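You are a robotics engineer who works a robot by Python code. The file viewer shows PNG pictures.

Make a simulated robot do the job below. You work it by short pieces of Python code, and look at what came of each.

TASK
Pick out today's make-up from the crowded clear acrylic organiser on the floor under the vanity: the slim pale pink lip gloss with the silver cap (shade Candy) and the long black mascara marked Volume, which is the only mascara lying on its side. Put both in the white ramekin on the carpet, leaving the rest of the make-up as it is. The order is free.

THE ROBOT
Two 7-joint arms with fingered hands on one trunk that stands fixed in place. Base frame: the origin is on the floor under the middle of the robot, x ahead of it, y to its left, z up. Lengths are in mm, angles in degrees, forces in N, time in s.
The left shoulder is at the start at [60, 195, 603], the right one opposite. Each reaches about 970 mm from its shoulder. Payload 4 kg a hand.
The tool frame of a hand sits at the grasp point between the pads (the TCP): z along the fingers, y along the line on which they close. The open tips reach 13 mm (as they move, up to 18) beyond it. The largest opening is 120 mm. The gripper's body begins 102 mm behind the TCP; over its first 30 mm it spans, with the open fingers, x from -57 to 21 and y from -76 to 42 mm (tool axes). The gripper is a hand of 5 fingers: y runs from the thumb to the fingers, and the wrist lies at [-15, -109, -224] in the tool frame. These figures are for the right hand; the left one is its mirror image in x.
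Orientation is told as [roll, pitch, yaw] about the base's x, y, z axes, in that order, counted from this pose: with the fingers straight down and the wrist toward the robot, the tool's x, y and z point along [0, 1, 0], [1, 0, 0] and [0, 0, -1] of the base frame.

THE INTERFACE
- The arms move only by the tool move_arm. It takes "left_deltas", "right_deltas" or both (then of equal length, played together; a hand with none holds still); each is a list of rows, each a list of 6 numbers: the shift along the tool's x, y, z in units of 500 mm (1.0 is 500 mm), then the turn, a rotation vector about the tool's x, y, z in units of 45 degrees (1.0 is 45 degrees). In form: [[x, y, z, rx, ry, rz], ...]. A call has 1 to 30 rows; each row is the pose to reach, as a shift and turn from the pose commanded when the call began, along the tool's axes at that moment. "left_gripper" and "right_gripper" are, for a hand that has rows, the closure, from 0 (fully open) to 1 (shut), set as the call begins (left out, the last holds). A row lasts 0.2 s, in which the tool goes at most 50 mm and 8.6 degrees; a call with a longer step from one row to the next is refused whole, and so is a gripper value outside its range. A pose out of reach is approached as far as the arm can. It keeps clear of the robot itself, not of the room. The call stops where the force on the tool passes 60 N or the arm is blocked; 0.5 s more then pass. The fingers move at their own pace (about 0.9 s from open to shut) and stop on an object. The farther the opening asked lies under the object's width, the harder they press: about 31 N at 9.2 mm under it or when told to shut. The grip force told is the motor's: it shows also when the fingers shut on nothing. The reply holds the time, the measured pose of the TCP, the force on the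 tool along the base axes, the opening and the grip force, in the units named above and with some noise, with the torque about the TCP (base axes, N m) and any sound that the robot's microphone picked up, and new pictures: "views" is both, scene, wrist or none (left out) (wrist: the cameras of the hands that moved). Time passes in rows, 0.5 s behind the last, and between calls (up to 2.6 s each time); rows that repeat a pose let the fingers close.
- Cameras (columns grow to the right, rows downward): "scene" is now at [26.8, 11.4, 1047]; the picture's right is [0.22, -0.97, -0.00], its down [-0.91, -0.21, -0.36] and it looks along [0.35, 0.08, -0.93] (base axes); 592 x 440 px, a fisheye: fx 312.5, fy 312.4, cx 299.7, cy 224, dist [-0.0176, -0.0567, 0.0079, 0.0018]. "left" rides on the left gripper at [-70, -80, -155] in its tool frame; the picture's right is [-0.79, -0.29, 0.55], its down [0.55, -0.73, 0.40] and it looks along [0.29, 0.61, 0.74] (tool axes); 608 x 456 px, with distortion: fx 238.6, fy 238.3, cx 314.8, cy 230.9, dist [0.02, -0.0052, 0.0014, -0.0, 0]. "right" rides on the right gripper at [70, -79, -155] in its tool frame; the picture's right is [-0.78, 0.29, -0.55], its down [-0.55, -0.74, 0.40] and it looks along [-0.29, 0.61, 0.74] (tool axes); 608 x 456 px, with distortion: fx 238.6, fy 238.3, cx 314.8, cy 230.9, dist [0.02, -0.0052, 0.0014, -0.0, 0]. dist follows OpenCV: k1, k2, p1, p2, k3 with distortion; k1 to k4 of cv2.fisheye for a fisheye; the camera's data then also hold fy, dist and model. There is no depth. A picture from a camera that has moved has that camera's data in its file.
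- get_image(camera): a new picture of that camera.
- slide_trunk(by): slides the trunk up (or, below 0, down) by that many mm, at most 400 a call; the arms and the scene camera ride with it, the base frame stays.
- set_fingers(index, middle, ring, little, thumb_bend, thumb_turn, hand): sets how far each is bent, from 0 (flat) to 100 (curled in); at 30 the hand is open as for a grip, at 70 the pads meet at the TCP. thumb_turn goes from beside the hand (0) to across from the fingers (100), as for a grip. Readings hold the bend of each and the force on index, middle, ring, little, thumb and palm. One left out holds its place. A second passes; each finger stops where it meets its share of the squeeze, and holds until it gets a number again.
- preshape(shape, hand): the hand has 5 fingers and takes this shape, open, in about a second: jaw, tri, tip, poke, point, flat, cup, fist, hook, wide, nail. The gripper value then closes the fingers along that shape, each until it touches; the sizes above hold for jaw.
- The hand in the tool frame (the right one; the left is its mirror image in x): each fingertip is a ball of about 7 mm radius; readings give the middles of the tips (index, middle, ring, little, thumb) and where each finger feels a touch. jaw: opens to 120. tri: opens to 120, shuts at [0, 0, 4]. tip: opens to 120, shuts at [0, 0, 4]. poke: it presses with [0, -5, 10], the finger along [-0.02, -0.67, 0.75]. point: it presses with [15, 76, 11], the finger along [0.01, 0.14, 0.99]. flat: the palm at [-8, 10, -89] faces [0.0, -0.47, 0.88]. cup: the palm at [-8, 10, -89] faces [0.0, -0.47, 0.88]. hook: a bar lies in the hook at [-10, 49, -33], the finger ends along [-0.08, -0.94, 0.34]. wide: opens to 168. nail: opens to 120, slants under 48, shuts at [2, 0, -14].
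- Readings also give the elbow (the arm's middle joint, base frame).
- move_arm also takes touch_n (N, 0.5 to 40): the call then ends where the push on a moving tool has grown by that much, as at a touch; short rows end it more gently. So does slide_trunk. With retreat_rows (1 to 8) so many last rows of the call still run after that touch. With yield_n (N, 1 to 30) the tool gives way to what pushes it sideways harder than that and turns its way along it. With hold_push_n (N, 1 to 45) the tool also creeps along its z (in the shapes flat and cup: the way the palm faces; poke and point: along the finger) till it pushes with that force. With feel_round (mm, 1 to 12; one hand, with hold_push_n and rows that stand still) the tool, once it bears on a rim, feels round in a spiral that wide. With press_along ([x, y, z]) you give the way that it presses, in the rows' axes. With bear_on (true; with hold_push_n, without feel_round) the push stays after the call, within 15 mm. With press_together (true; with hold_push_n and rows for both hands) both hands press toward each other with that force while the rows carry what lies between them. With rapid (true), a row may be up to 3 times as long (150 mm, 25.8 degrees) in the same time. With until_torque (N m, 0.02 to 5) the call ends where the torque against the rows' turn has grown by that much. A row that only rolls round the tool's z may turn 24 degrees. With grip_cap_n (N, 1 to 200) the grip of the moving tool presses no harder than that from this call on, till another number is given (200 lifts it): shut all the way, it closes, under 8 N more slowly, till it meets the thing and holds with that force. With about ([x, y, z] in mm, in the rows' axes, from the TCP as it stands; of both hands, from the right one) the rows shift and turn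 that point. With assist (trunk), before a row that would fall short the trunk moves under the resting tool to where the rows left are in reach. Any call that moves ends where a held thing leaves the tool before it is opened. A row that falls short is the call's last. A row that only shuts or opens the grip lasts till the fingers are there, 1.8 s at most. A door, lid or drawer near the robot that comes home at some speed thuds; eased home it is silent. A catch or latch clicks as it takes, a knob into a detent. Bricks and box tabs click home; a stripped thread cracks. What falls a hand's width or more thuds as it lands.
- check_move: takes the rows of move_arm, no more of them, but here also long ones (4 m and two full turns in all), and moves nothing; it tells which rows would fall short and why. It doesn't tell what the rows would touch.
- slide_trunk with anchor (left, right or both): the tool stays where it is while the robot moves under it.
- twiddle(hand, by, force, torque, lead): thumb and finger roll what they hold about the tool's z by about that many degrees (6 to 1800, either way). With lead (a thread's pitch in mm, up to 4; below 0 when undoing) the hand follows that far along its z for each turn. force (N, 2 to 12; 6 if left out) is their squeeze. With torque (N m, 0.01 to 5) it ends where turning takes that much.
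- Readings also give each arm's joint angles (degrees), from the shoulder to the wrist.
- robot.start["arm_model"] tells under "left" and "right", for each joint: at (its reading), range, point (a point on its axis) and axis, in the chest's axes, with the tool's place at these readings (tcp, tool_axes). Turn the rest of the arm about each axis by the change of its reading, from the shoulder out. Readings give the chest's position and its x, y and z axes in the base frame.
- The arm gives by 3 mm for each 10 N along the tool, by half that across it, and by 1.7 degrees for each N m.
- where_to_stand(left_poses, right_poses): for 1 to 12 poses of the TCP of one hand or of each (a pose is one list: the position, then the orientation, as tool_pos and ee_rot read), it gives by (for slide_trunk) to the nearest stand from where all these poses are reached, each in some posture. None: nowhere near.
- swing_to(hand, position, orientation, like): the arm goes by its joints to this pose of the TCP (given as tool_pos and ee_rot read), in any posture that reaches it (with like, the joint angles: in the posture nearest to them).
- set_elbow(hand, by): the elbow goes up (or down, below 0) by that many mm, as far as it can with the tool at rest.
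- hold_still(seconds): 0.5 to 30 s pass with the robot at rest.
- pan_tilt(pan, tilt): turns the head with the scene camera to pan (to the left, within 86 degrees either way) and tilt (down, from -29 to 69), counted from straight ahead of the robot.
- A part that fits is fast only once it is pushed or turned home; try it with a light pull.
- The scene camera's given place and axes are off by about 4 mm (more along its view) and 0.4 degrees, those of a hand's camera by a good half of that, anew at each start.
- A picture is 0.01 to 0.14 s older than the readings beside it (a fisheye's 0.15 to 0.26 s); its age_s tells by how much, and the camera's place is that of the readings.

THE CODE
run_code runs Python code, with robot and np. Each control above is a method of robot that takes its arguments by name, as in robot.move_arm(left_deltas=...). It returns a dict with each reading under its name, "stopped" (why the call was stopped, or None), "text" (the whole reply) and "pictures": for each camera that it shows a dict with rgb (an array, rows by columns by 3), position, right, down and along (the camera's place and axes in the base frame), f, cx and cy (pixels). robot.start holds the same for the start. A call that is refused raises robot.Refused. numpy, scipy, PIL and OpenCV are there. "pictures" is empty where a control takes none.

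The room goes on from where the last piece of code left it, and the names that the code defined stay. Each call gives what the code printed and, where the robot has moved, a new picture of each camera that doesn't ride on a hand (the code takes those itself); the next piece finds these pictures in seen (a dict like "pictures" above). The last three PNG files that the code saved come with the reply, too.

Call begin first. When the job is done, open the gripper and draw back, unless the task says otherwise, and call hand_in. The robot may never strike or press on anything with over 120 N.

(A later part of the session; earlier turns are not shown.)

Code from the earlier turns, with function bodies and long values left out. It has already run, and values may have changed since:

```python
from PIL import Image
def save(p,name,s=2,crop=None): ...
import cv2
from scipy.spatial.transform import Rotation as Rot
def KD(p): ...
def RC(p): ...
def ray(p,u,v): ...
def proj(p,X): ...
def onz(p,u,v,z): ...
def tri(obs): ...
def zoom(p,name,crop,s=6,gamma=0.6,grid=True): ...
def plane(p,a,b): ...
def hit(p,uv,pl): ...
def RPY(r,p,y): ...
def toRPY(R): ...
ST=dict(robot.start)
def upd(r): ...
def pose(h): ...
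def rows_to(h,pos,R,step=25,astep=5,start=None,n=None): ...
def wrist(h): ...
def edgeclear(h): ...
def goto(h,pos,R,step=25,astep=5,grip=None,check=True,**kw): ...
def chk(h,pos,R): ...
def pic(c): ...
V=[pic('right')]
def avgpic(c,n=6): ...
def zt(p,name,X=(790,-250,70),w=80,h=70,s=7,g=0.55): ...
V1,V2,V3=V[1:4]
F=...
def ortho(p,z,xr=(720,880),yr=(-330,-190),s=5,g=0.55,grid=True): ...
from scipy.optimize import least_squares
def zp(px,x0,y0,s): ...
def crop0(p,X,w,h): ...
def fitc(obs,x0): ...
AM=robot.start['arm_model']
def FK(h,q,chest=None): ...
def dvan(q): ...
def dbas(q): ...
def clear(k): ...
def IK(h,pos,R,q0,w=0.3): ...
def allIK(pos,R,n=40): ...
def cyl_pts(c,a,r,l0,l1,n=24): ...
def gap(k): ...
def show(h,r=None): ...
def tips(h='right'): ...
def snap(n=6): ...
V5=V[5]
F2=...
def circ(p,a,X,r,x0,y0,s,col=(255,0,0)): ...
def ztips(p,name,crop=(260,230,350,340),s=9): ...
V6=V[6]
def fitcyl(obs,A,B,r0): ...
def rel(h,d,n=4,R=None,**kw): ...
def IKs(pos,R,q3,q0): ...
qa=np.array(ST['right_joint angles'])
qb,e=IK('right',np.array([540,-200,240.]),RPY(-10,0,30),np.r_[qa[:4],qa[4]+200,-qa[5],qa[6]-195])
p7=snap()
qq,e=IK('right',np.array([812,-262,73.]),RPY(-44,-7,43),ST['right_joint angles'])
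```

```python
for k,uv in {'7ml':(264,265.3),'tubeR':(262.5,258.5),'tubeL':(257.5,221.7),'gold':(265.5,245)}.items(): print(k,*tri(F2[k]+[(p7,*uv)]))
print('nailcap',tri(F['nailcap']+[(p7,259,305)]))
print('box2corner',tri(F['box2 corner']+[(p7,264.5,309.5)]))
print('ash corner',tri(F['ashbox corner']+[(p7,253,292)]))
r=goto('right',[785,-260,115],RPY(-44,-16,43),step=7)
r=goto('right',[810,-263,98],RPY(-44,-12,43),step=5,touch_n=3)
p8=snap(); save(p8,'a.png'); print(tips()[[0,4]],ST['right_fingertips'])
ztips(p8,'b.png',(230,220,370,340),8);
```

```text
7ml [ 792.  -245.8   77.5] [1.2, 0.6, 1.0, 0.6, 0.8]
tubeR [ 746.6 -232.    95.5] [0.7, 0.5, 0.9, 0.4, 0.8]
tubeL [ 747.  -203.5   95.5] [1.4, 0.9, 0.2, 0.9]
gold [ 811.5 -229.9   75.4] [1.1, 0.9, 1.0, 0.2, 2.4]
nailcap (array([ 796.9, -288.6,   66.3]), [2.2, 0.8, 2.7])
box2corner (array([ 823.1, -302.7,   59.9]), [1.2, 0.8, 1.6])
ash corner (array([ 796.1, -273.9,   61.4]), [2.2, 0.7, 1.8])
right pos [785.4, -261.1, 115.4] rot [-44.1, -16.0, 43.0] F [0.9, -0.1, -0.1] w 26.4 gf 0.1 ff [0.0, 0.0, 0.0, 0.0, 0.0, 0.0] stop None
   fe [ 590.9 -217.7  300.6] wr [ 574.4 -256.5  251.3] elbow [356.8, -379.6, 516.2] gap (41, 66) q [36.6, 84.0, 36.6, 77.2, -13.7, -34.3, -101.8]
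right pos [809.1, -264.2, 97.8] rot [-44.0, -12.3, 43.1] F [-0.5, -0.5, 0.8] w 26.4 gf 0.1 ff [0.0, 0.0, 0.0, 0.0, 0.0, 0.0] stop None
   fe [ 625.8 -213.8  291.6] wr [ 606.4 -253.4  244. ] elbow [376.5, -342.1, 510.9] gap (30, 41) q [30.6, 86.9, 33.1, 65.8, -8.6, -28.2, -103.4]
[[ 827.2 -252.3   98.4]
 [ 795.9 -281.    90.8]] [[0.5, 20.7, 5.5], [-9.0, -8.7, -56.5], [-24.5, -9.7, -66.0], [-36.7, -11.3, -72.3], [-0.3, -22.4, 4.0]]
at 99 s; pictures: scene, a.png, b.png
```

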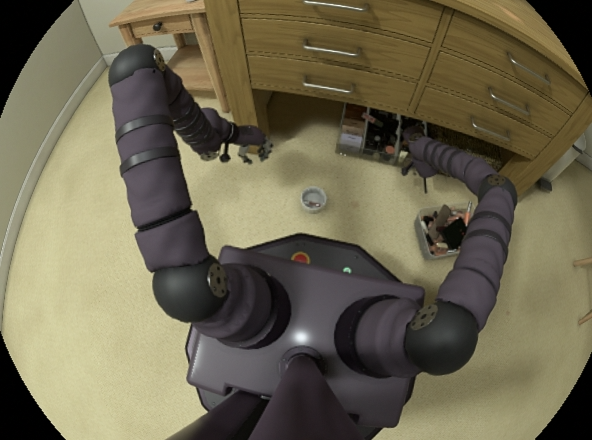

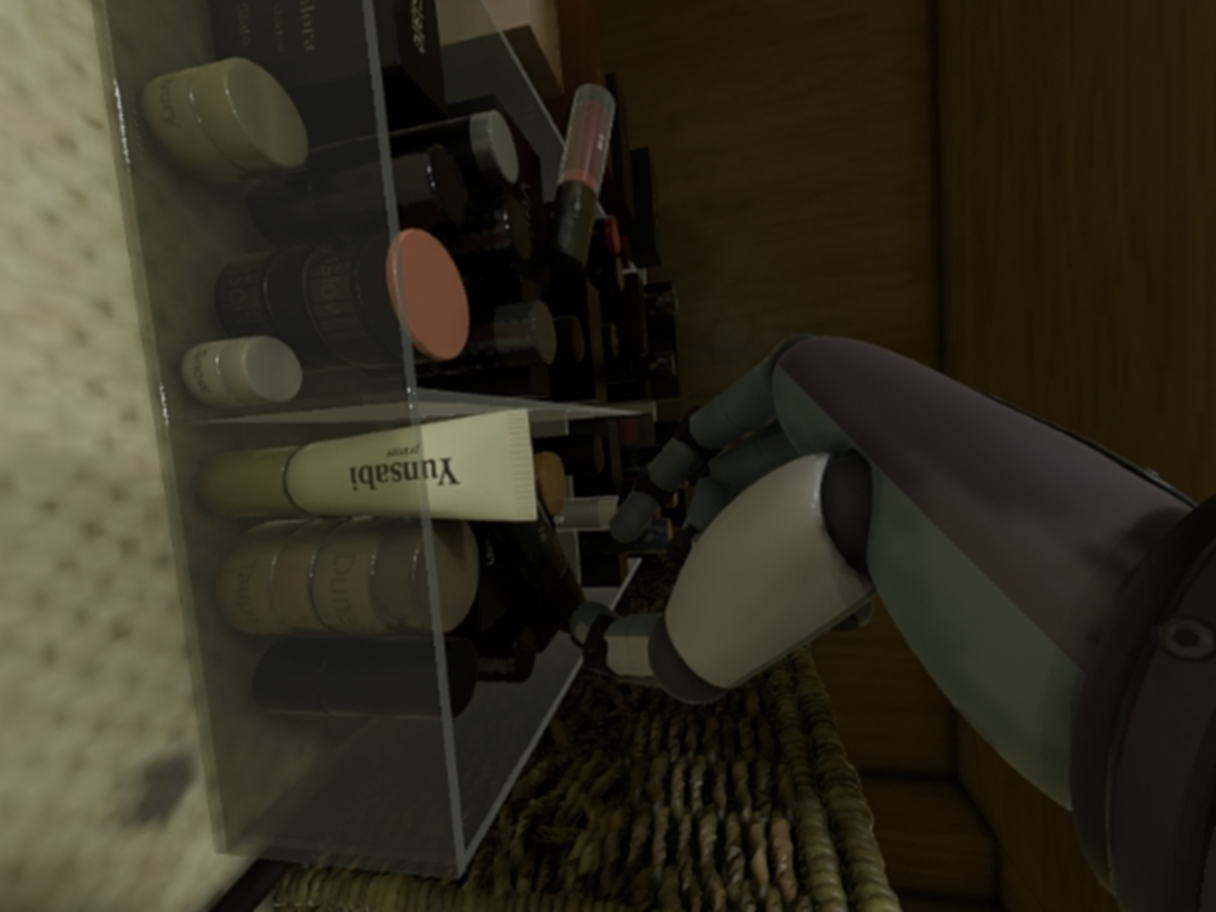

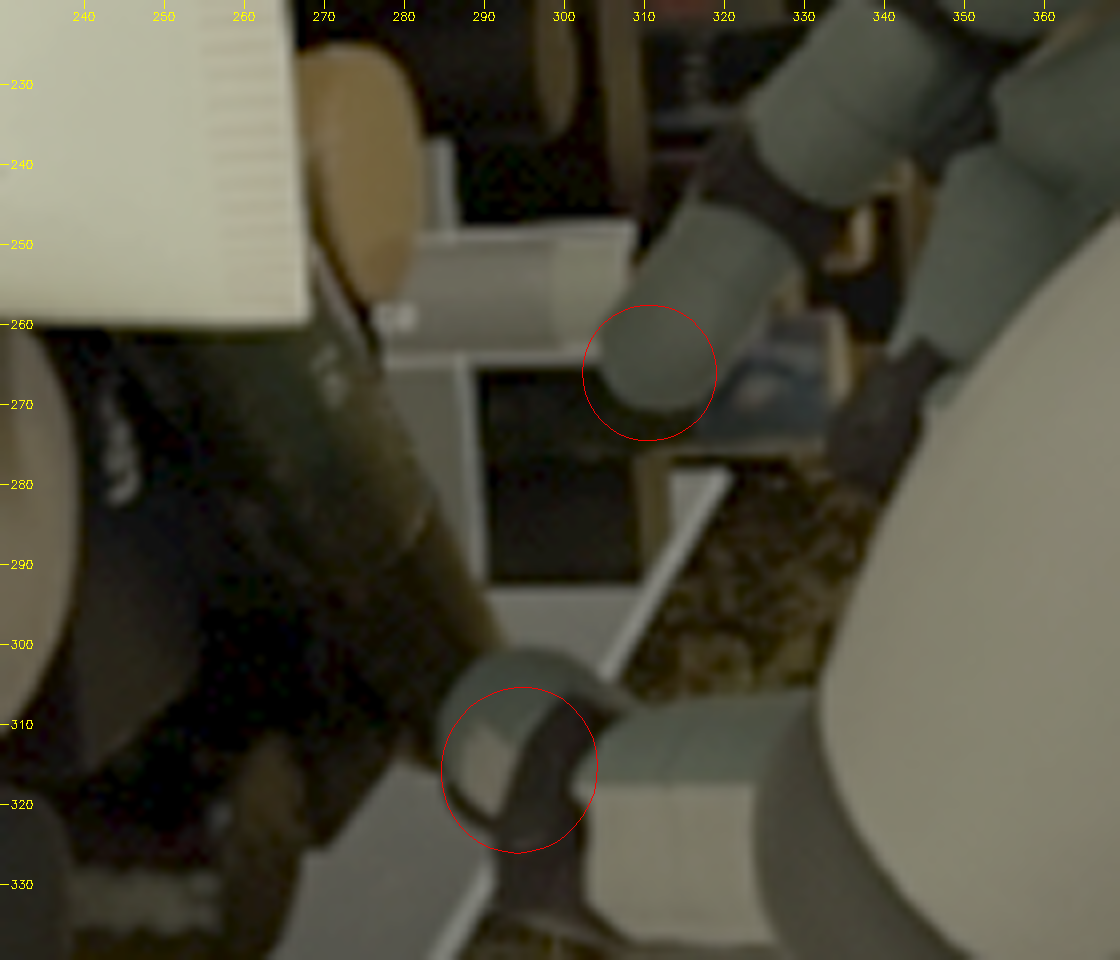

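```python
VW={'1':V1,'2':V2,'3':V3,'5':V5,'6':V6,'7':p7,'8':p8}
OB={
'candy':{'1':(275.3,333),'2':(241.3,409.3),'3':(322.5,429),'5':(296,242.5),'6':(287.7,290)},
'7ml':{'1':(261.5,293.6),'2':(223,344.3),'3':(297,369.5),'5':(302,200.3),'6':(295.5,234),'7':(264,265.3),'8':(270.7,266.5)},
'tubeR':{'1':(247,311.5),'2':(190.3,386.5),'3':(293.3,413.3),'5':(296,214),'6':(285,263),'7':(262.5,258.5),'8':(268.3,260)},
'tubeL':{'1':(218,296.7),'2':(139.5,367),'3':(257.5,398),'5':(284.7,184),'6':(266.7,226.7),'7':(257.5,221.7),'8':(263.5,204.5)},
'gold':{'1':(253,275.5),'2':(213.5,316.7),'3':(283.5,344.6),'5':(303,179),'6':(297,205),'7':(265.5,245),'8':(275,241)},
'corner':{'1':(305,372),'5':(297.3,283.5),'6':(291.5,343.5),'7':(243,371),'8':(231,436)},
'ash':{'1':(255,308.5),'2':(214.5,366.5),'3':(289.5,389),'7':(245,271),'8':(244.3,275.5)},
'box2':{'2':(277.5,351.5),'3':(331,371),'7':(264.5,309.5),'8':(270.5,326)},
'pink':{'1':(173,285.5),'3':(191.3,378.7),'5':(244,139),'6':(207.7,160),'7':(222,184),'8':(213.5,147)},
'nail':{'2':(265.5,368.5),'3':(326.5,388.5),'7':(260,305),'8':(263,324)},
'copper':{'1':(288.5,243.5),'2':(266.5,268),'5':(343,171),'6':(348,189),'7':(304,254.5)},
}
def adj(p,x):
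    q=dict(p);Rr=Rot.from_rotvec(x[3:],degrees=True).as_matrix();q['position']=p['position']+x[:3]
    for k in('right','down','along'): q[k]=Rr@p[k]
    return q
def BA(VW,OB):
    vk=list(VW);fk=list(OB)
    X0=np.array([tri([(VW[v],*uv) for v,uv in OB[f].items()])[0] for f in fk])
    def f(x):
        c=x[:6*len(vk)].reshape(-1,6);X=x[6*len(vk):].reshape(-1,3);o=[]
        for i,v in enumerate(vk):
            q=adj(VW[v],c[i]);ids=[j for j,ff in enumerate(fk) if v in OB[ff]]
            o+=list(((proj(q,X[ids])-np.array([OB[fk[j]][v] for j in ids]))/0.7).ravel())
        return np.r_[o,(c/[1.5,1.5,1.5,.3,.3,.3]).ravel()]
    s=least_squares(f,np.r_[np.zeros(6*len(vk)),X0.ravel()],loss='soft_l1')
    c=s.x[:6*len(vk)].reshape(-1,6);X=s.x[6*len(vk):].reshape(-1,3)
    print('rms',np.sqrt(np.mean(s.fun**2)))
    return {v:adj(VW[v],c[i]) for i,v in enumerate(vk)},dict(zip(fk,X)),c
W,XF,c=BA(VW,OB); print(c); print(XF)
mo=[(W['2'],[(187,341),(240,326.5),(180,372.5),(210,363),(245,349)]),
      (W['3'],[(272,367),(303,351),(275,393.5),(295,381),(310,371)]),
      (W['1'],[(243,288),(270,284.5),(245,306),(262,303),(276,299.5)]),
      (W['5'],[(303,193),(305,211)]),
      (W['6'],[(270,212),(288,219),(279,238.5),(300,243.5)]),(W['7'],[(269,264),(274,275)]),(W['8'],[(277,264),(283,280)])]
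print(fitcyl(mo,[772,-220,70],[815,-267,69],9))
mc=[(W['2'],[(256,324.5),(275,319),(256,345),(275,339)]),(W['1'],[(283,283),(295,281.5),(284,298),(295,295)]),(W['5'],[(316,202),(324,208),(311,214),(319,218)]),(W['7'],[(276,279),(282,291),(270,299)]),(W['8'],[(285,284),(292,299)])]
print(fitcyl(mc,[817,-269,69],[843,-296,69],8))
def vistips(p,q,uvs):
    pp,R=p['pose']; out=[]
    for i,uv in zip((0,4),uvs):
        dist=np.linalg.norm(p['tips'][i]-np.array([70,-79,-155])); o,d=ray(q,*uv); out.append(o+d*dist)
    return np.array(out)
print('tips8',vistips(p8,W['8'],[(312,262.7),(294.7,311)]))
print('tips6',vistips(V6,W['6'],[(310,267),(296.5,304.3)]),V6['pose'][0])
```

```text
rms 0.4887136346888849
[[ 0.1  0.6  0.5  0.1 -0.   0.1]
 [ 0.7  0.3 -0.4  0.2  0.1  0.1]
 [-0.5 -0.8 -0.8  0.1  0.1  0. ]
 [-0.3  0.2  0.3 -0.3 -0.   0.1]
 [ 0.   0.2 -0.2  0.  -0.  -0. ]
 [-0.6  0.1  0.4 -0.1 -0.  -0.2]
 [ 0.5 -0.7  0.3  0.1 -0.1 -0.1]]
{'candy': array([ 754.7, -271.5,   78. ]), '7ml': array([ 789.7, -244.4,   79.4]), 'tubeR': array([ 745.6, -231.2,   96.7]), 'tubeL': array([ 745.8, -203.4,   96.5]), 'gold': array([ 809.3, -229.2,   77.2]), 'corner': array([ 734.4, -313.7,   74.3]), 'ash': array([ 783.3, -248.5,   62.7]), 'box2': array([ 820.6, -301.5,   61.5]), 'pink': array([ 762.6, -167.6,   62.8]), 'nail': array([ 795. , -287.7,   67.6]), 'copper': array([ 870., -252.,  102.])}
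(array([ 771.8, -220.2,   72.2]), array([ 815.3, -266.8,   70.6]), np.float64(9.03750149840225), array([ 0. ,  0.4, -0.2,  0.8,  0.1,  0.4,  0.2, -0.6, -0. ,  0. ,  0.2, -0. ,  0.1,  0.8,  0.3, -0.6, -0.9, -0.4, -0.7, -0.5,  0.1,  0.4, -0.3,
        0.7, -0.4]))
(array([ 816.3, -269.7,   71.7]), array([ 842.1, -296.8,   70.2]), np.float64(8.2980941859205), array([-0.1,  0.2,  0.1,  1. ,  0.8,  0.5,  0.7, -0.1, -0. , -1. , -0.7, -0.7, -0.1, -0.1, -0.2, -0.1, -0.1]))
tips8 [[ 828.3 -250.6  100.4]
 [ 797.2 -278.9   91.6]]
tips6 [[ 779.9 -272.    87.1]
 [ 746.4 -275.6   87.9]] [ 762.7 -271.7   89.6]
at 99 s; pictures: none, as the robot has not moved
```

```python
def goto_mid(mid,R,off=np.zeros(3),**kw):
    t=np.array(ST['right_fingertips']); m=(t[0]+t[4])/2
    return goto('right',np.array(mid,float)-R@m-off,R,**kw)
Rm=RPY(-44,-5,42.5)
qq,e=IK('right',np.array([806,-257,87.]),Rm,ST['right_joint angles']); print('pred',qq,gap(FK('right',qq)))
r=goto_mid([808,-260,84],RPY(-44,-7,42.5),step=3,astep=1,grip=0.795,touch_n=3)
p9=snap(); print(tips()[[0,4]],ST['right_fingertips']); show('right')
a=ztips(p9,'b.png',(230,195,370,345),7)
for k,X in XF.items():
    u,v=(proj(p9,X)[0]-[230,195]+.5)*7; cv2.drawMarker(a,(int(u),int(v)),(0,255,0),cv2.MARKER_CROSS,10,1)
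Image.fromarray(a).save('b.png')
```

```text
pred [  22.7   86.6   24.4   60.1    6.9  -25.  -110.1] (16, 49)
right pos [808.3, -255.5, 88.0] rot [-44.0, -7.0, 42.7] F [0.3, -0.3, -0.7] w 24.2 gf 0.1 ff [0.0, 0.0, 0.0, 0.0, 0.0, 0.0] stop None
   fe [ 638.1 -198.1  293. ] wr [ 613.4 -236.3  246.7] elbow [388.3, -314.8, 517.0] gap (22, 49) q [24.7, 86.6, 26.8, 62.1, 2.5, -26.5, -108.0]
[[ 825.3 -243.9   86.3]
 [ 796.1 -270.3   82.4]] [[0.5, 20.0, 4.8], [-9.0, -8.7, -56.5], [-24.5, -9.7, -66.0], [-36.7, -11.3, -72.3], [0.2, -19.6, 3.9]]
right pos [808.4, -255.5, 87.7] rot [-44.0, -6.9, 42.7] F [1.0, -1.5, -0.4] w 24.2 gf 0.0 ff [0.0, 0.0, 0.0, 0.0, 0.0, 0.0] stop None
   fe [ 638.2 -197.1  292.7] wr [ 613.6 -235.3  246.4] elbow [388.3, -314.8, 517.0] gap (22, 50) q [24.6, 86.7, 26.8, 62.0, 2.5, -26.4, -108.0]
at 101 s; pictures: scene, b.png
```

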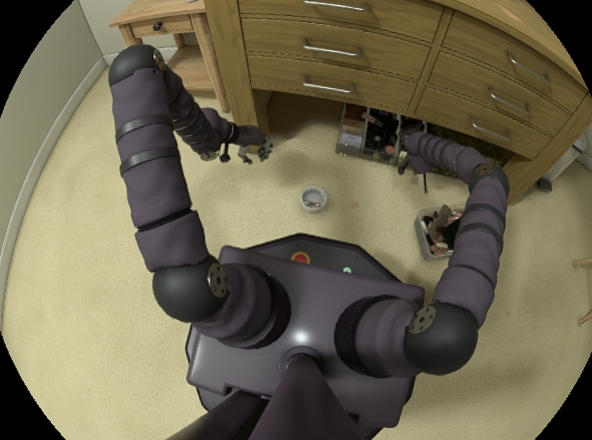

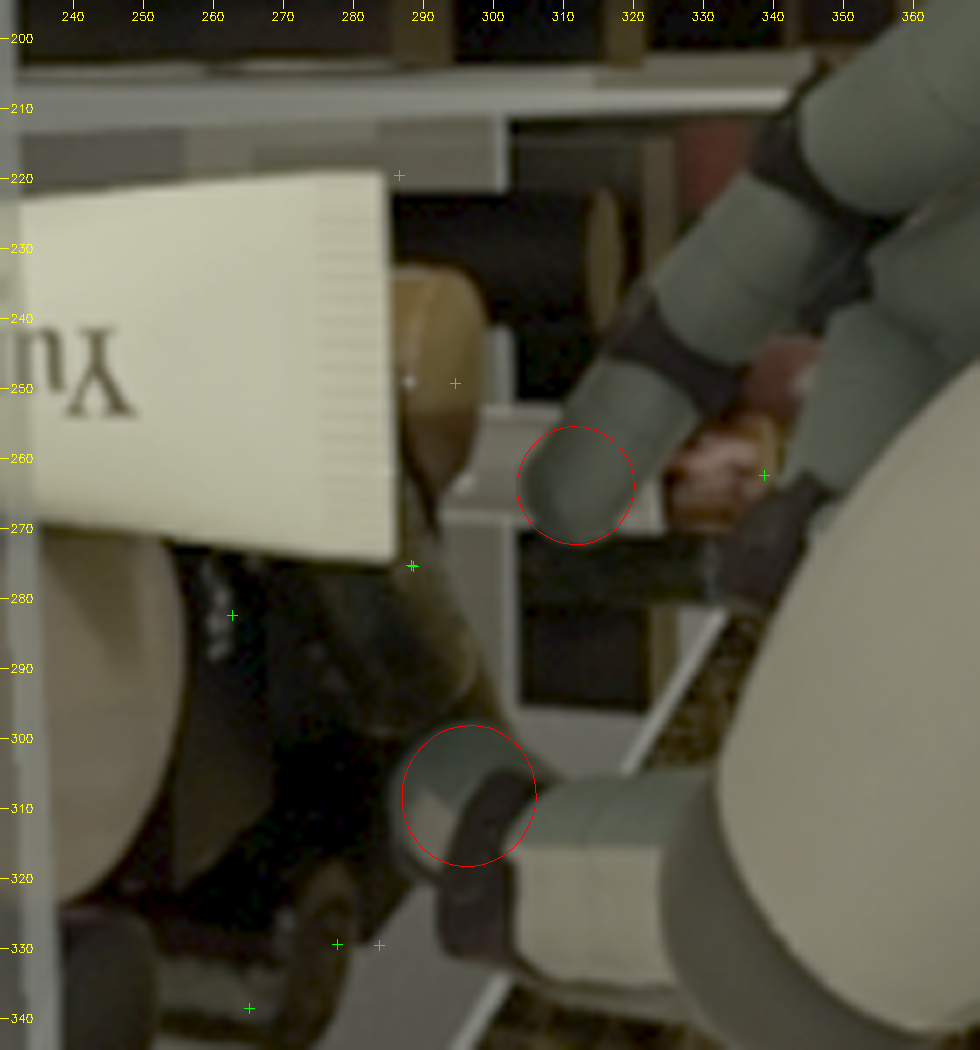

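```python
def mid(): t=tips(); return (t[0]+t[4])/2
def look(crop=(240,215,350,345),s=6):
    p=snap(4); a=ztips(p,'t.png',crop,s)
    for k,X in XF.items():
        u,v=(proj(p,X)[0]-crop[:2]+.5)*s; cv2.drawMarker(a,(int(u),int(v)),(0,255,0),cv2.MARKER_CROSS,10,1)
    print('tips',tips()[[0,4]].tolist().__repr__()[:0],tips()[0],tips()[4],'mid',mid(),'ff',ST['right_finger forces'],'F',ST['right_force'],ST.get('right_touch'))
    return a
G=np.array([808.3,-259.6,72.3])
d=G-mid(); d[2]=-3
rel('right',d,n=3,touch_n=2.5); a1=look()
d=G-mid(); d[2]=-4
rel('right',d,n=4,touch_n=2.5); a2=look()
Image.fromarray(np.hstack([a1,a2])).save('b.png')
```

```text
right pos [804.2, -255.9, 84.7] rot [-44.0, -6.9, 42.7] F [0.1, 0.2, 0.1] w 24.2 gf 0.2 ff [0.1, 0.1, 0.0, 0.0, 0.0, 0.1] stop None
   fe [ 635.2 -198.7  289.5] wr [ 610.7 -237.3  243.4] elbow [387.1, -316.2, 515.7] gap (26, 48) q [25.1, 86.8, 26.9, 62.5, 1.7, -26.8, -107.7]
tips  [ 821.4 -244.2   83.1] [ 792.2 -270.6   79.2] mid [ 806.8 -257.4   81.2] ff [0.0, 0.0, 0.0, 0.0, 0.0, 0.0] F [0.8, -0.2, 0.1] [None, None, None, None, [0.5, -36.1, -12.2]]
right pos [804.9, -260.7, 78.5] rot [-44.0, -6.9, 42.7] F [0.6, 0.3, 0.4] w 24.2 gf 0.0 ff [0.0, 0.0, 0.0, 0.0, 0.0, 0.0] stop None
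   fe [ 636.7 -201.   284.5] wr [ 612.4 -239.8  238.6] elbow [383.6, -314.0, 508.9] gap (28, 44) q [25.2, 87.7, 27.0, 61.1, 0.9, -26.2, -107.3]
tips  [ 821.9 -249.2   77.2] [ 792.7 -275.6   73.3] mid [ 807.3 -262.4   75.3] ff [0.0, 0.1, 0.1, 0.0, 0.0, 0.1] F [-0.3, 0.1, -0.5] [None, None, None, None, [0.5, -36.1, -12.2]]
at 104 s; pictures: scene, t.png, b.png
```

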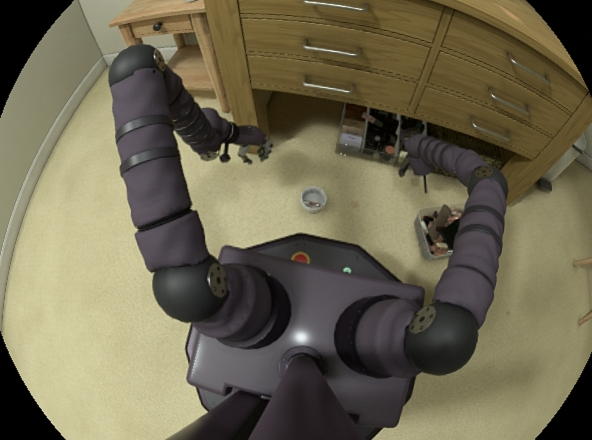

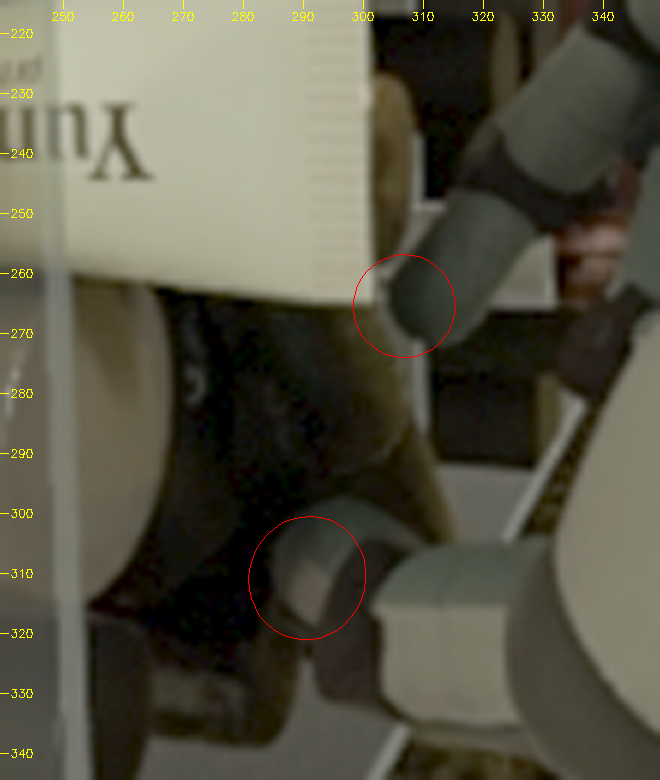

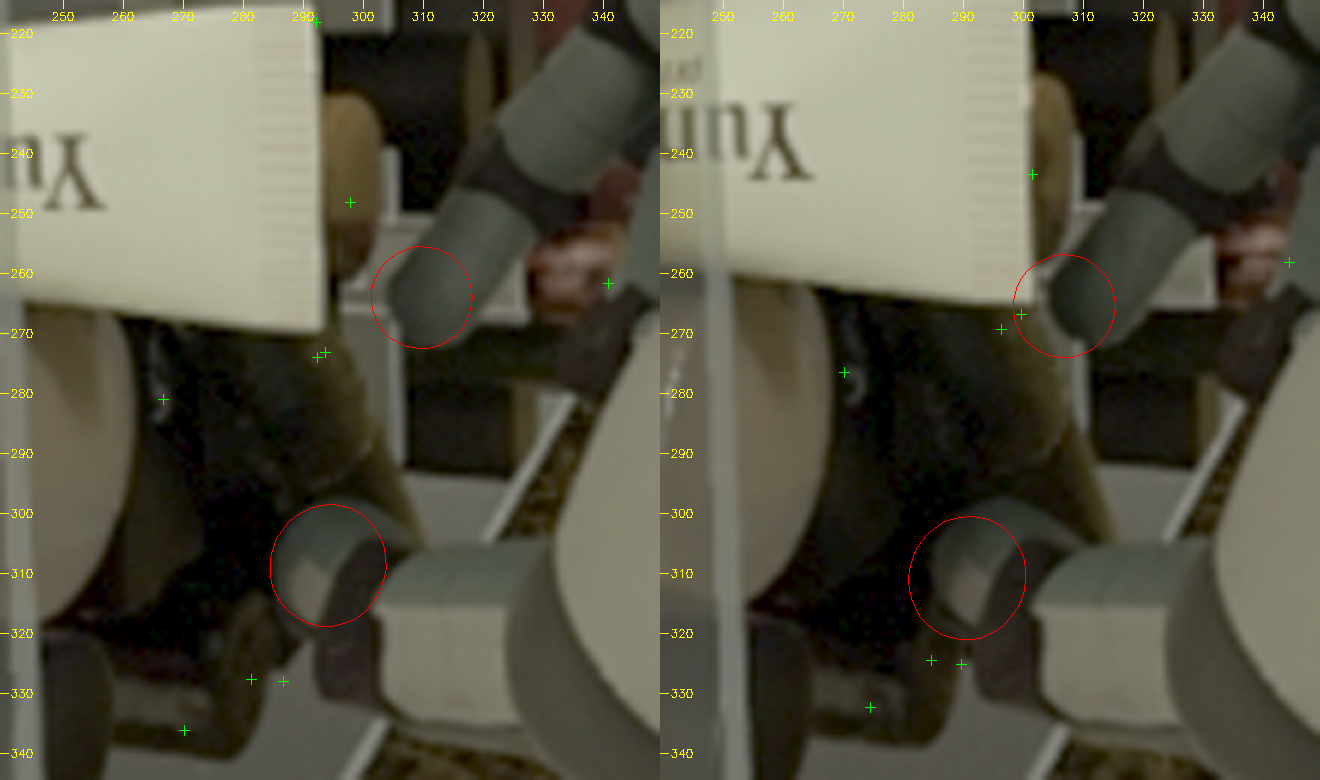

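```python
rel('right',[0.3,1.5,-4.5],n=5,touch_n=2); a1=look(s=8)
Image.fromarray(a1).save('t.png')
```

```text
right pos [807.0, -257.8, 75.6] rot [-44.0, -6.9, 42.7] F [-0.7, -0.3, -0.8] w 24.2 gf 0.0 ff [0.0, 0.1, 0.0, 0.1, 0.1, 0.1] stop None
   fe [ 637.7 -199.1  279.7] wr [ 613.5 -238.2  234. ] elbow [387.0, -310.4, 506.6] gap (31, 45) q [24.9, 88.6, 26.9, 59.9, 0.5, -25.9, -107.0]
tips  [ 823.8 -246.1   74. ] [ 794.6 -272.5   70.1] mid [ 809.2 -259.3   72.1] ff [0.1, 0.0, 0.0, 0.0, 0.1, 0.0] F [0.0, -0.6, -0.8] [None, None, None, None, [0.5, -36.1, -12.2]]
at 106 s; pictures: scene, t.png
```

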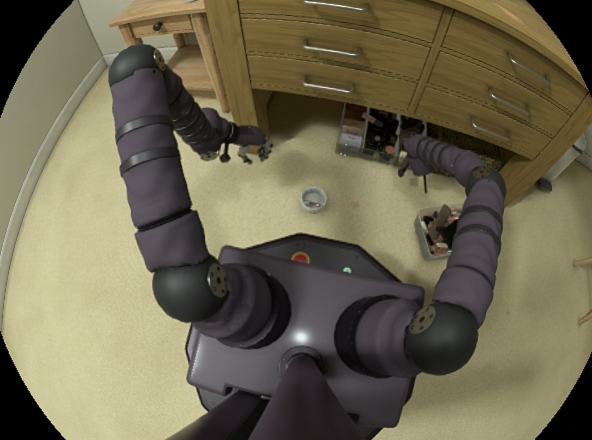

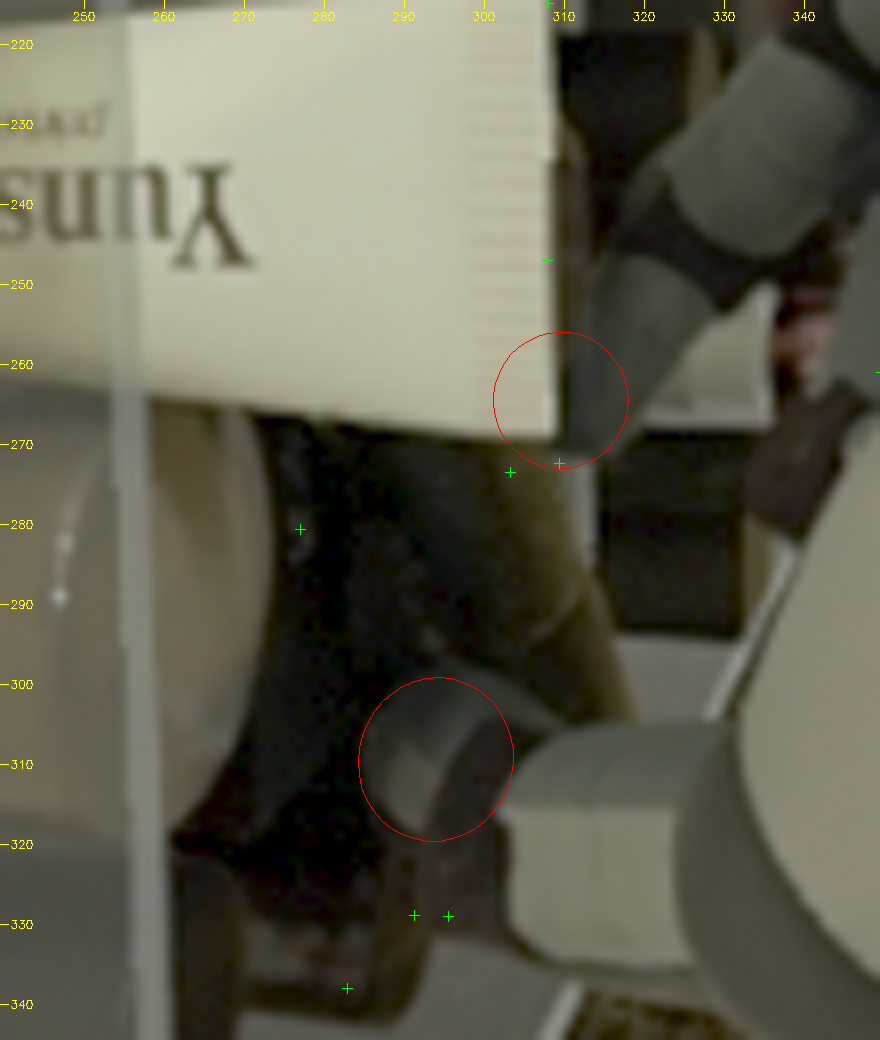

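```python
rel('right',[-0.3,-0.3,-1.5],n=2,touch_n=2)
r=upd(robot.move_arm(right_deltas=[[0]*6]*7,right_gripper=1.0,grip_cap_n=7)); show('right'); print(ST['right_fingertips'],ST['right_touch'])
a1=look(s=8); Image.fromarray(a1).save('t.png')
```

```text
right pos [806.2, -258.2, 74.5] rot [-44.0, -6.9, 42.7] F [-0.2, 0.0, 0.8] w 24.3 gf 0.1 ff [0.3, 0.0, 0.0, 0.0, 0.1, 0.0] stop None
   fe [ 636.7 -199.6  278.4] wr [ 612.5 -238.8  232.7] elbow [385.0, -311.9, 507.5] gap (33, 45) q [25.1, 88.7, 27.0, 60.0, 0.3, -26.0, -106.9]
right pos [805.4, -258.3, 73.5] rot [-44.0, -6.9, 42.7] F [0.0, 0.0, -0.1] w 12.0 gf 6.9 ff [6.3, 0.1, 0.1, 0.1, 6.4, 0.0] stop None
   fe [ 637.1 -200.1  278.6] wr [ 612.9 -239.2  232.8] elbow [387.9, -312.4, 506.3] gap (32, 44) q [25.1, 88.7, 27.0, 59.9, 0.3, -25.9, -106.9]
[[0.3, 12.8, 5.0], [-8.0, -5.2, -69.8], [-24.2, -5.7, -78.1], [-37.7, -6.4, -84.4], [0.4, -15.1, 2.8]] [[-0.1, 9.4, 5.4], None, None, None, [0.5, -9.0, 4.6]]
tips  [ 817.3 -251.8   71.3] [ 795.7 -269.5   69.4] mid [ 806.5 -260.6   70.3] ff [6.3, 0.1, 0.0, 0.0, 6.3, 0.0] F [-0.3, 0.4, -0.4] [[-0.4, 8.8, 5.1], None, None, None, [-0.7, -9.1, 4.2]]
at 109 s; pictures: scene, t.png
```

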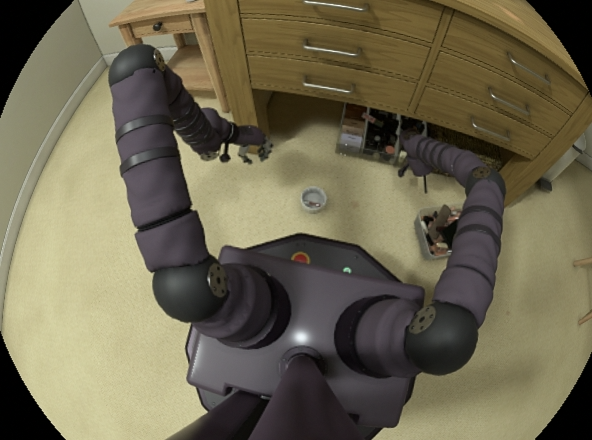

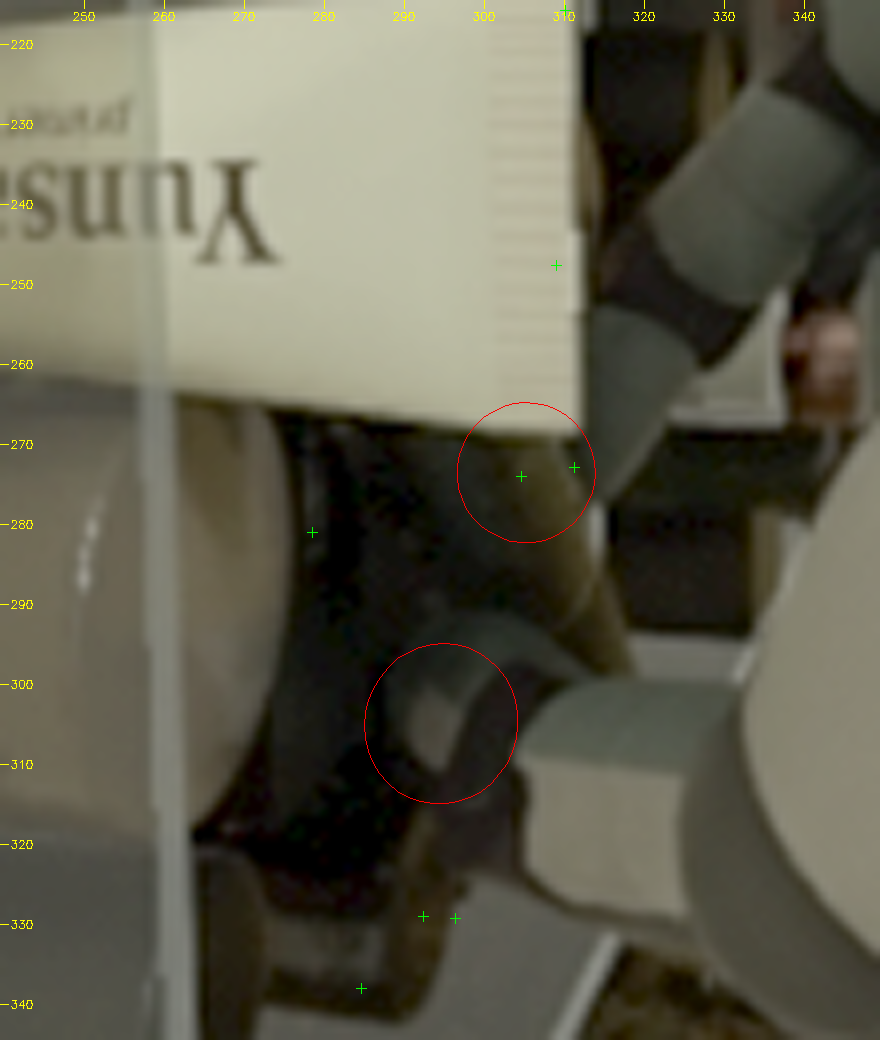

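```python
p0,_=pose('right')
r=goto('right',p0+[-1,-1,13],RPY(-44,-10,42.7),step=3,astep=1,touch_n=4); a1=look()
if ST['right_grasp_force']>2:
    r=goto('right',[803,-260,118],RPY(-45,-20,42.7),step=4,astep=1.5); a2=look()
    Image.fromarray(np.hstack([a1,a2])).save('t.png'); save(V[-1],'a.png')
```

```text
right pos [805.5, -258.8, 85.7] rot [-43.8, -10.0, 42.4] F [-0.1, -1.0, -0.8] w 12.0 gf 6.6 ff [6.3, 0.0, 0.0, 0.0, 6.3, 0.1] stop None
   fe [ 627.3 -204.2  284.8] wr [ 605.8 -244.1  238.4] elbow [380.7, -329.1, 508.1] gap (35, 45) q [27.9, 87.3, 29.8, 64.3, -4.5, -28.4, -104.2]
tips  [ 817.6 -252.4   84.6] [ 796.1 -270.    81.2] mid [ 806.8 -261.2   82.9] ff [6.3, 0.0, 0.1, 0.0, 6.3, 0.0] F [-0.4, 0.4, -0.4] [[0.0, 7.9, 5.0], None, None, None, [-0.2, -9.2, 3.2]]
right pos [803.4, -260.1, 117.6] rot [-45.2, -20.1, 42.5] F [0.0, 0.6, -0.3] w 12.0 gf 7.1 ff [6.2, 0.0, 0.0, 0.0, 6.2, 0.1] stop None
   fe [ 597.  -219.1  289.7] wr [ 584.6 -259.8  240.7] elbow [355.4, -376.7, 495.7] gap (45, 52) q [37.6, 87.2, 39.0, 73.9, -20.8, -34.8, -97.5]
tips  [ 815.3 -253.3  118.3] [ 794.6 -270.3  110.1] mid [ 805.  -261.8  114.2] ff [6.2, 0.1, 0.0, 0.0, 6.3, 0.0] F [0.0, 0.0, -0.5] [[-0.5, 8.2, 5.5], None, None, None, [-0.1, -9.4, 3.5]]
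at 114 s; pictures: scene, t.png, a.png
```

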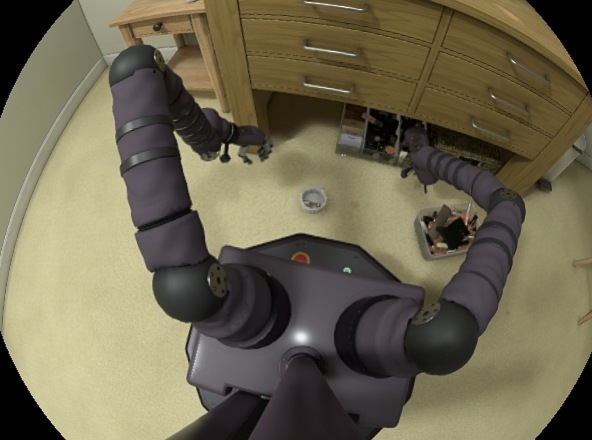

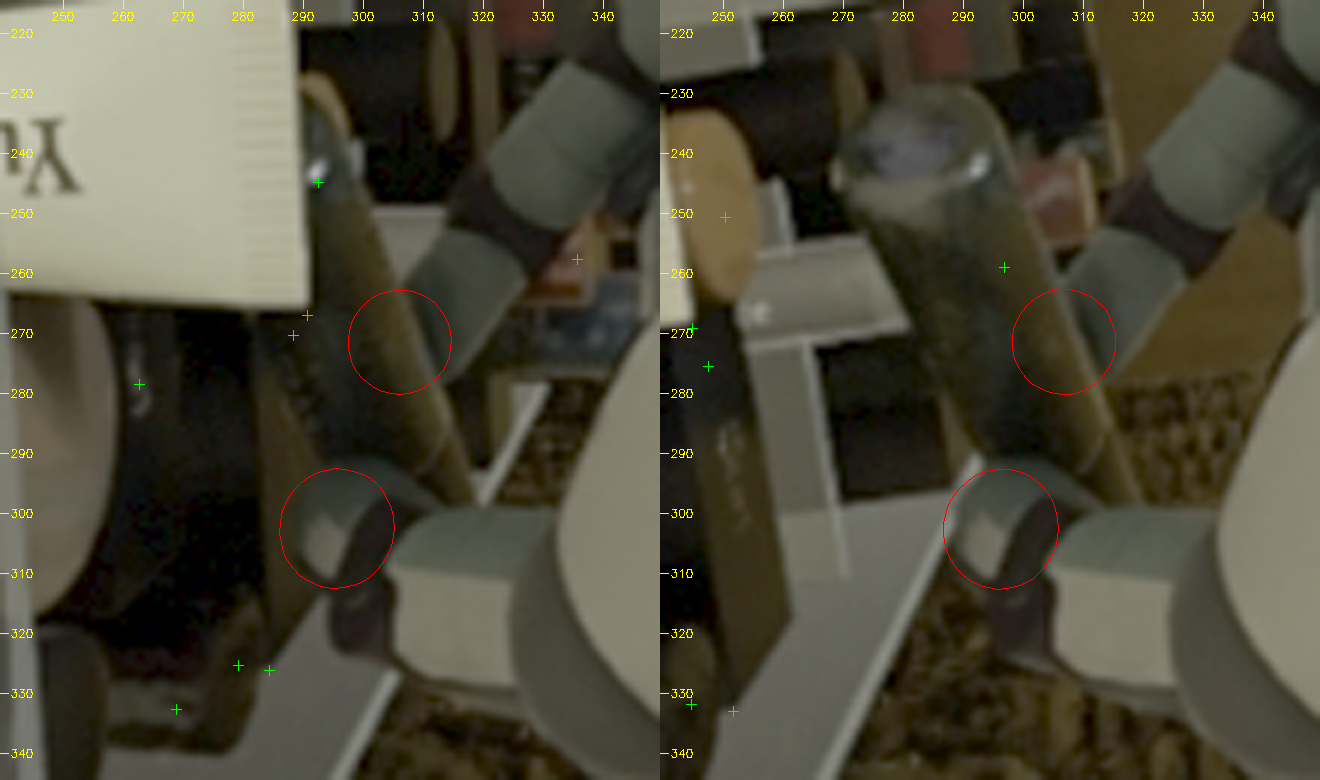

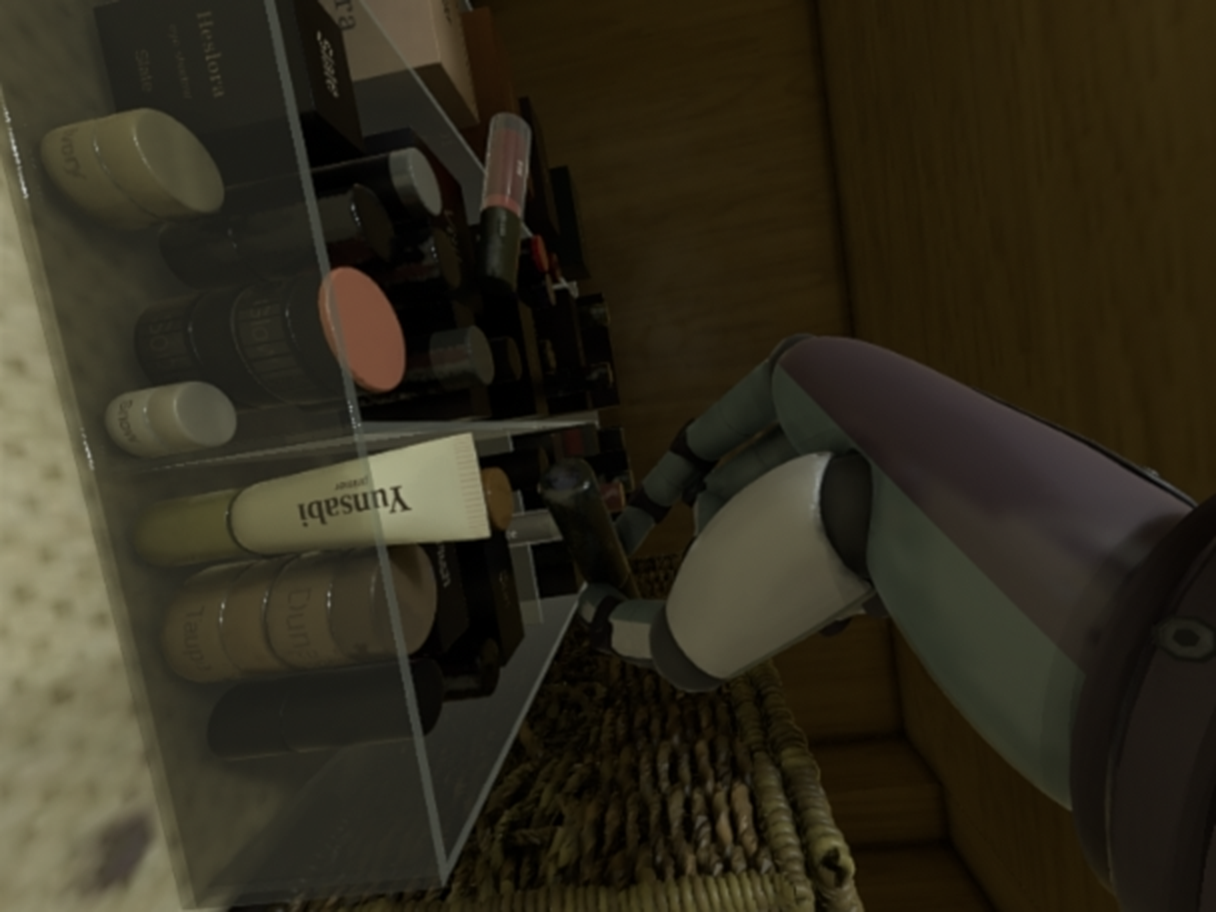

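```python
r=goto('right',[790,-260,130],RPY(-45,-21,42.5),step=4)
r=goto('right',[680,-245,140],RPY(-44,-18,42.5),step=10)
p=snap(3); save(p,'a.png')
q=ST['right_joint angles']
for ro in(-15,-5):
  for ya in(10,25,42,60):
      qq,e=IK('right',np.array([501,80,50.]),RPY(ro,0,ya),q); k=FK('right',qq)
      print(ro,ya,qq,round(e,1),k['fe'],k['pts'][3])
l=avgpic('left',3); zt(l,'b.png',(501,80,30),60,60,6,0.9)
print('gloss ends',onz(l,432,159,14),onz(l,429.5,185,14))
```

```text
right pos [789.2, -260.2, 132.4] rot [-44.9, -20.8, 42.1] F [-1.1, 0.1, 0.4] w 11.9 gf 7.1 ff [6.6, 0.0, 0.0, 0.0, 6.7, 0.0] stop None
   fe [ 582.3 -219.5  302.3] wr [ 569.7 -259.2  252.6] elbow [348.8, -390.6, 513.8] gap (46, 69) q [39.1, 84.4, 38.9, 79.6, -19.4, -37.7, -97.9]
right pos [680.9, -246.0, 139.7] rot [-43.8, -18.3, 42.2] F [0.5, 0.0, 0.4] w 11.9 gf 6.9 ff [6.5, 0.1, 0.0, 0.0, 6.5, 0.0] stop None
   fe [ 483.3 -207.8  321.3] wr [ 467.2 -244.   270. ] elbow [319.1, -433.0, 544.7] gap (121, 170) q [45.9, 76.7, 36.8, 104.1, -15.7, -50.5, -102.8]
-15 10 [  22.8  112.1   55.3   90.8   20.8  -82.7 -104.6] 0.0 [437.  106.7 310.6] [ 365.9 -230.2  399.8]
-15 25 [  23.   106.    49.9   94.6   23.   -71.1 -110.7] 0.0 [433.5  82.5 311.1] [ 377.5 -249.   427.2]
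-15 42 [  20.6   98.2   43.    96.9   26.   -55.6 -116.2] 0.0 [438.3  56.9 311.1] [ 392.3 -258.3  469.4]
-15 60 [  12.3   89.    31.9   97.2   26.8  -36.5 -115.4] 0.0 [447.9  39.4 311.2] [ 409.6 -236.7  532.2]
-5 10 [  28.2  108.8   53.9   94.9   22.6  -73.3 -100.1] 0.0 [444.9  66.6 313.4] [ 362.6 -266.9  405.6]
-5 25 [  26.5  102.1   48.6   96.    27.   -59.9 -107. ] 0.0 [452.2  45.  312.9] [ 376.7 -278.4  440.2]
-5 42 [  20.7   93.5   40.    95.1   32.9  -42.  -112.7] 0.0 [467.4  26.5 312.2] [ 396.5 -271.   493.8]
-5 60 [  3.5  83.7  21.7  93.8  26.9 -20.4 -97.7] 0.0 [473.   30.  313.4] [ 414.9 -201.9  576.7]
gloss ends [493.8  47.8  14. ] [495.   93.4  14. ]
at 119 s; pictures: scene, a.png, b.png
```

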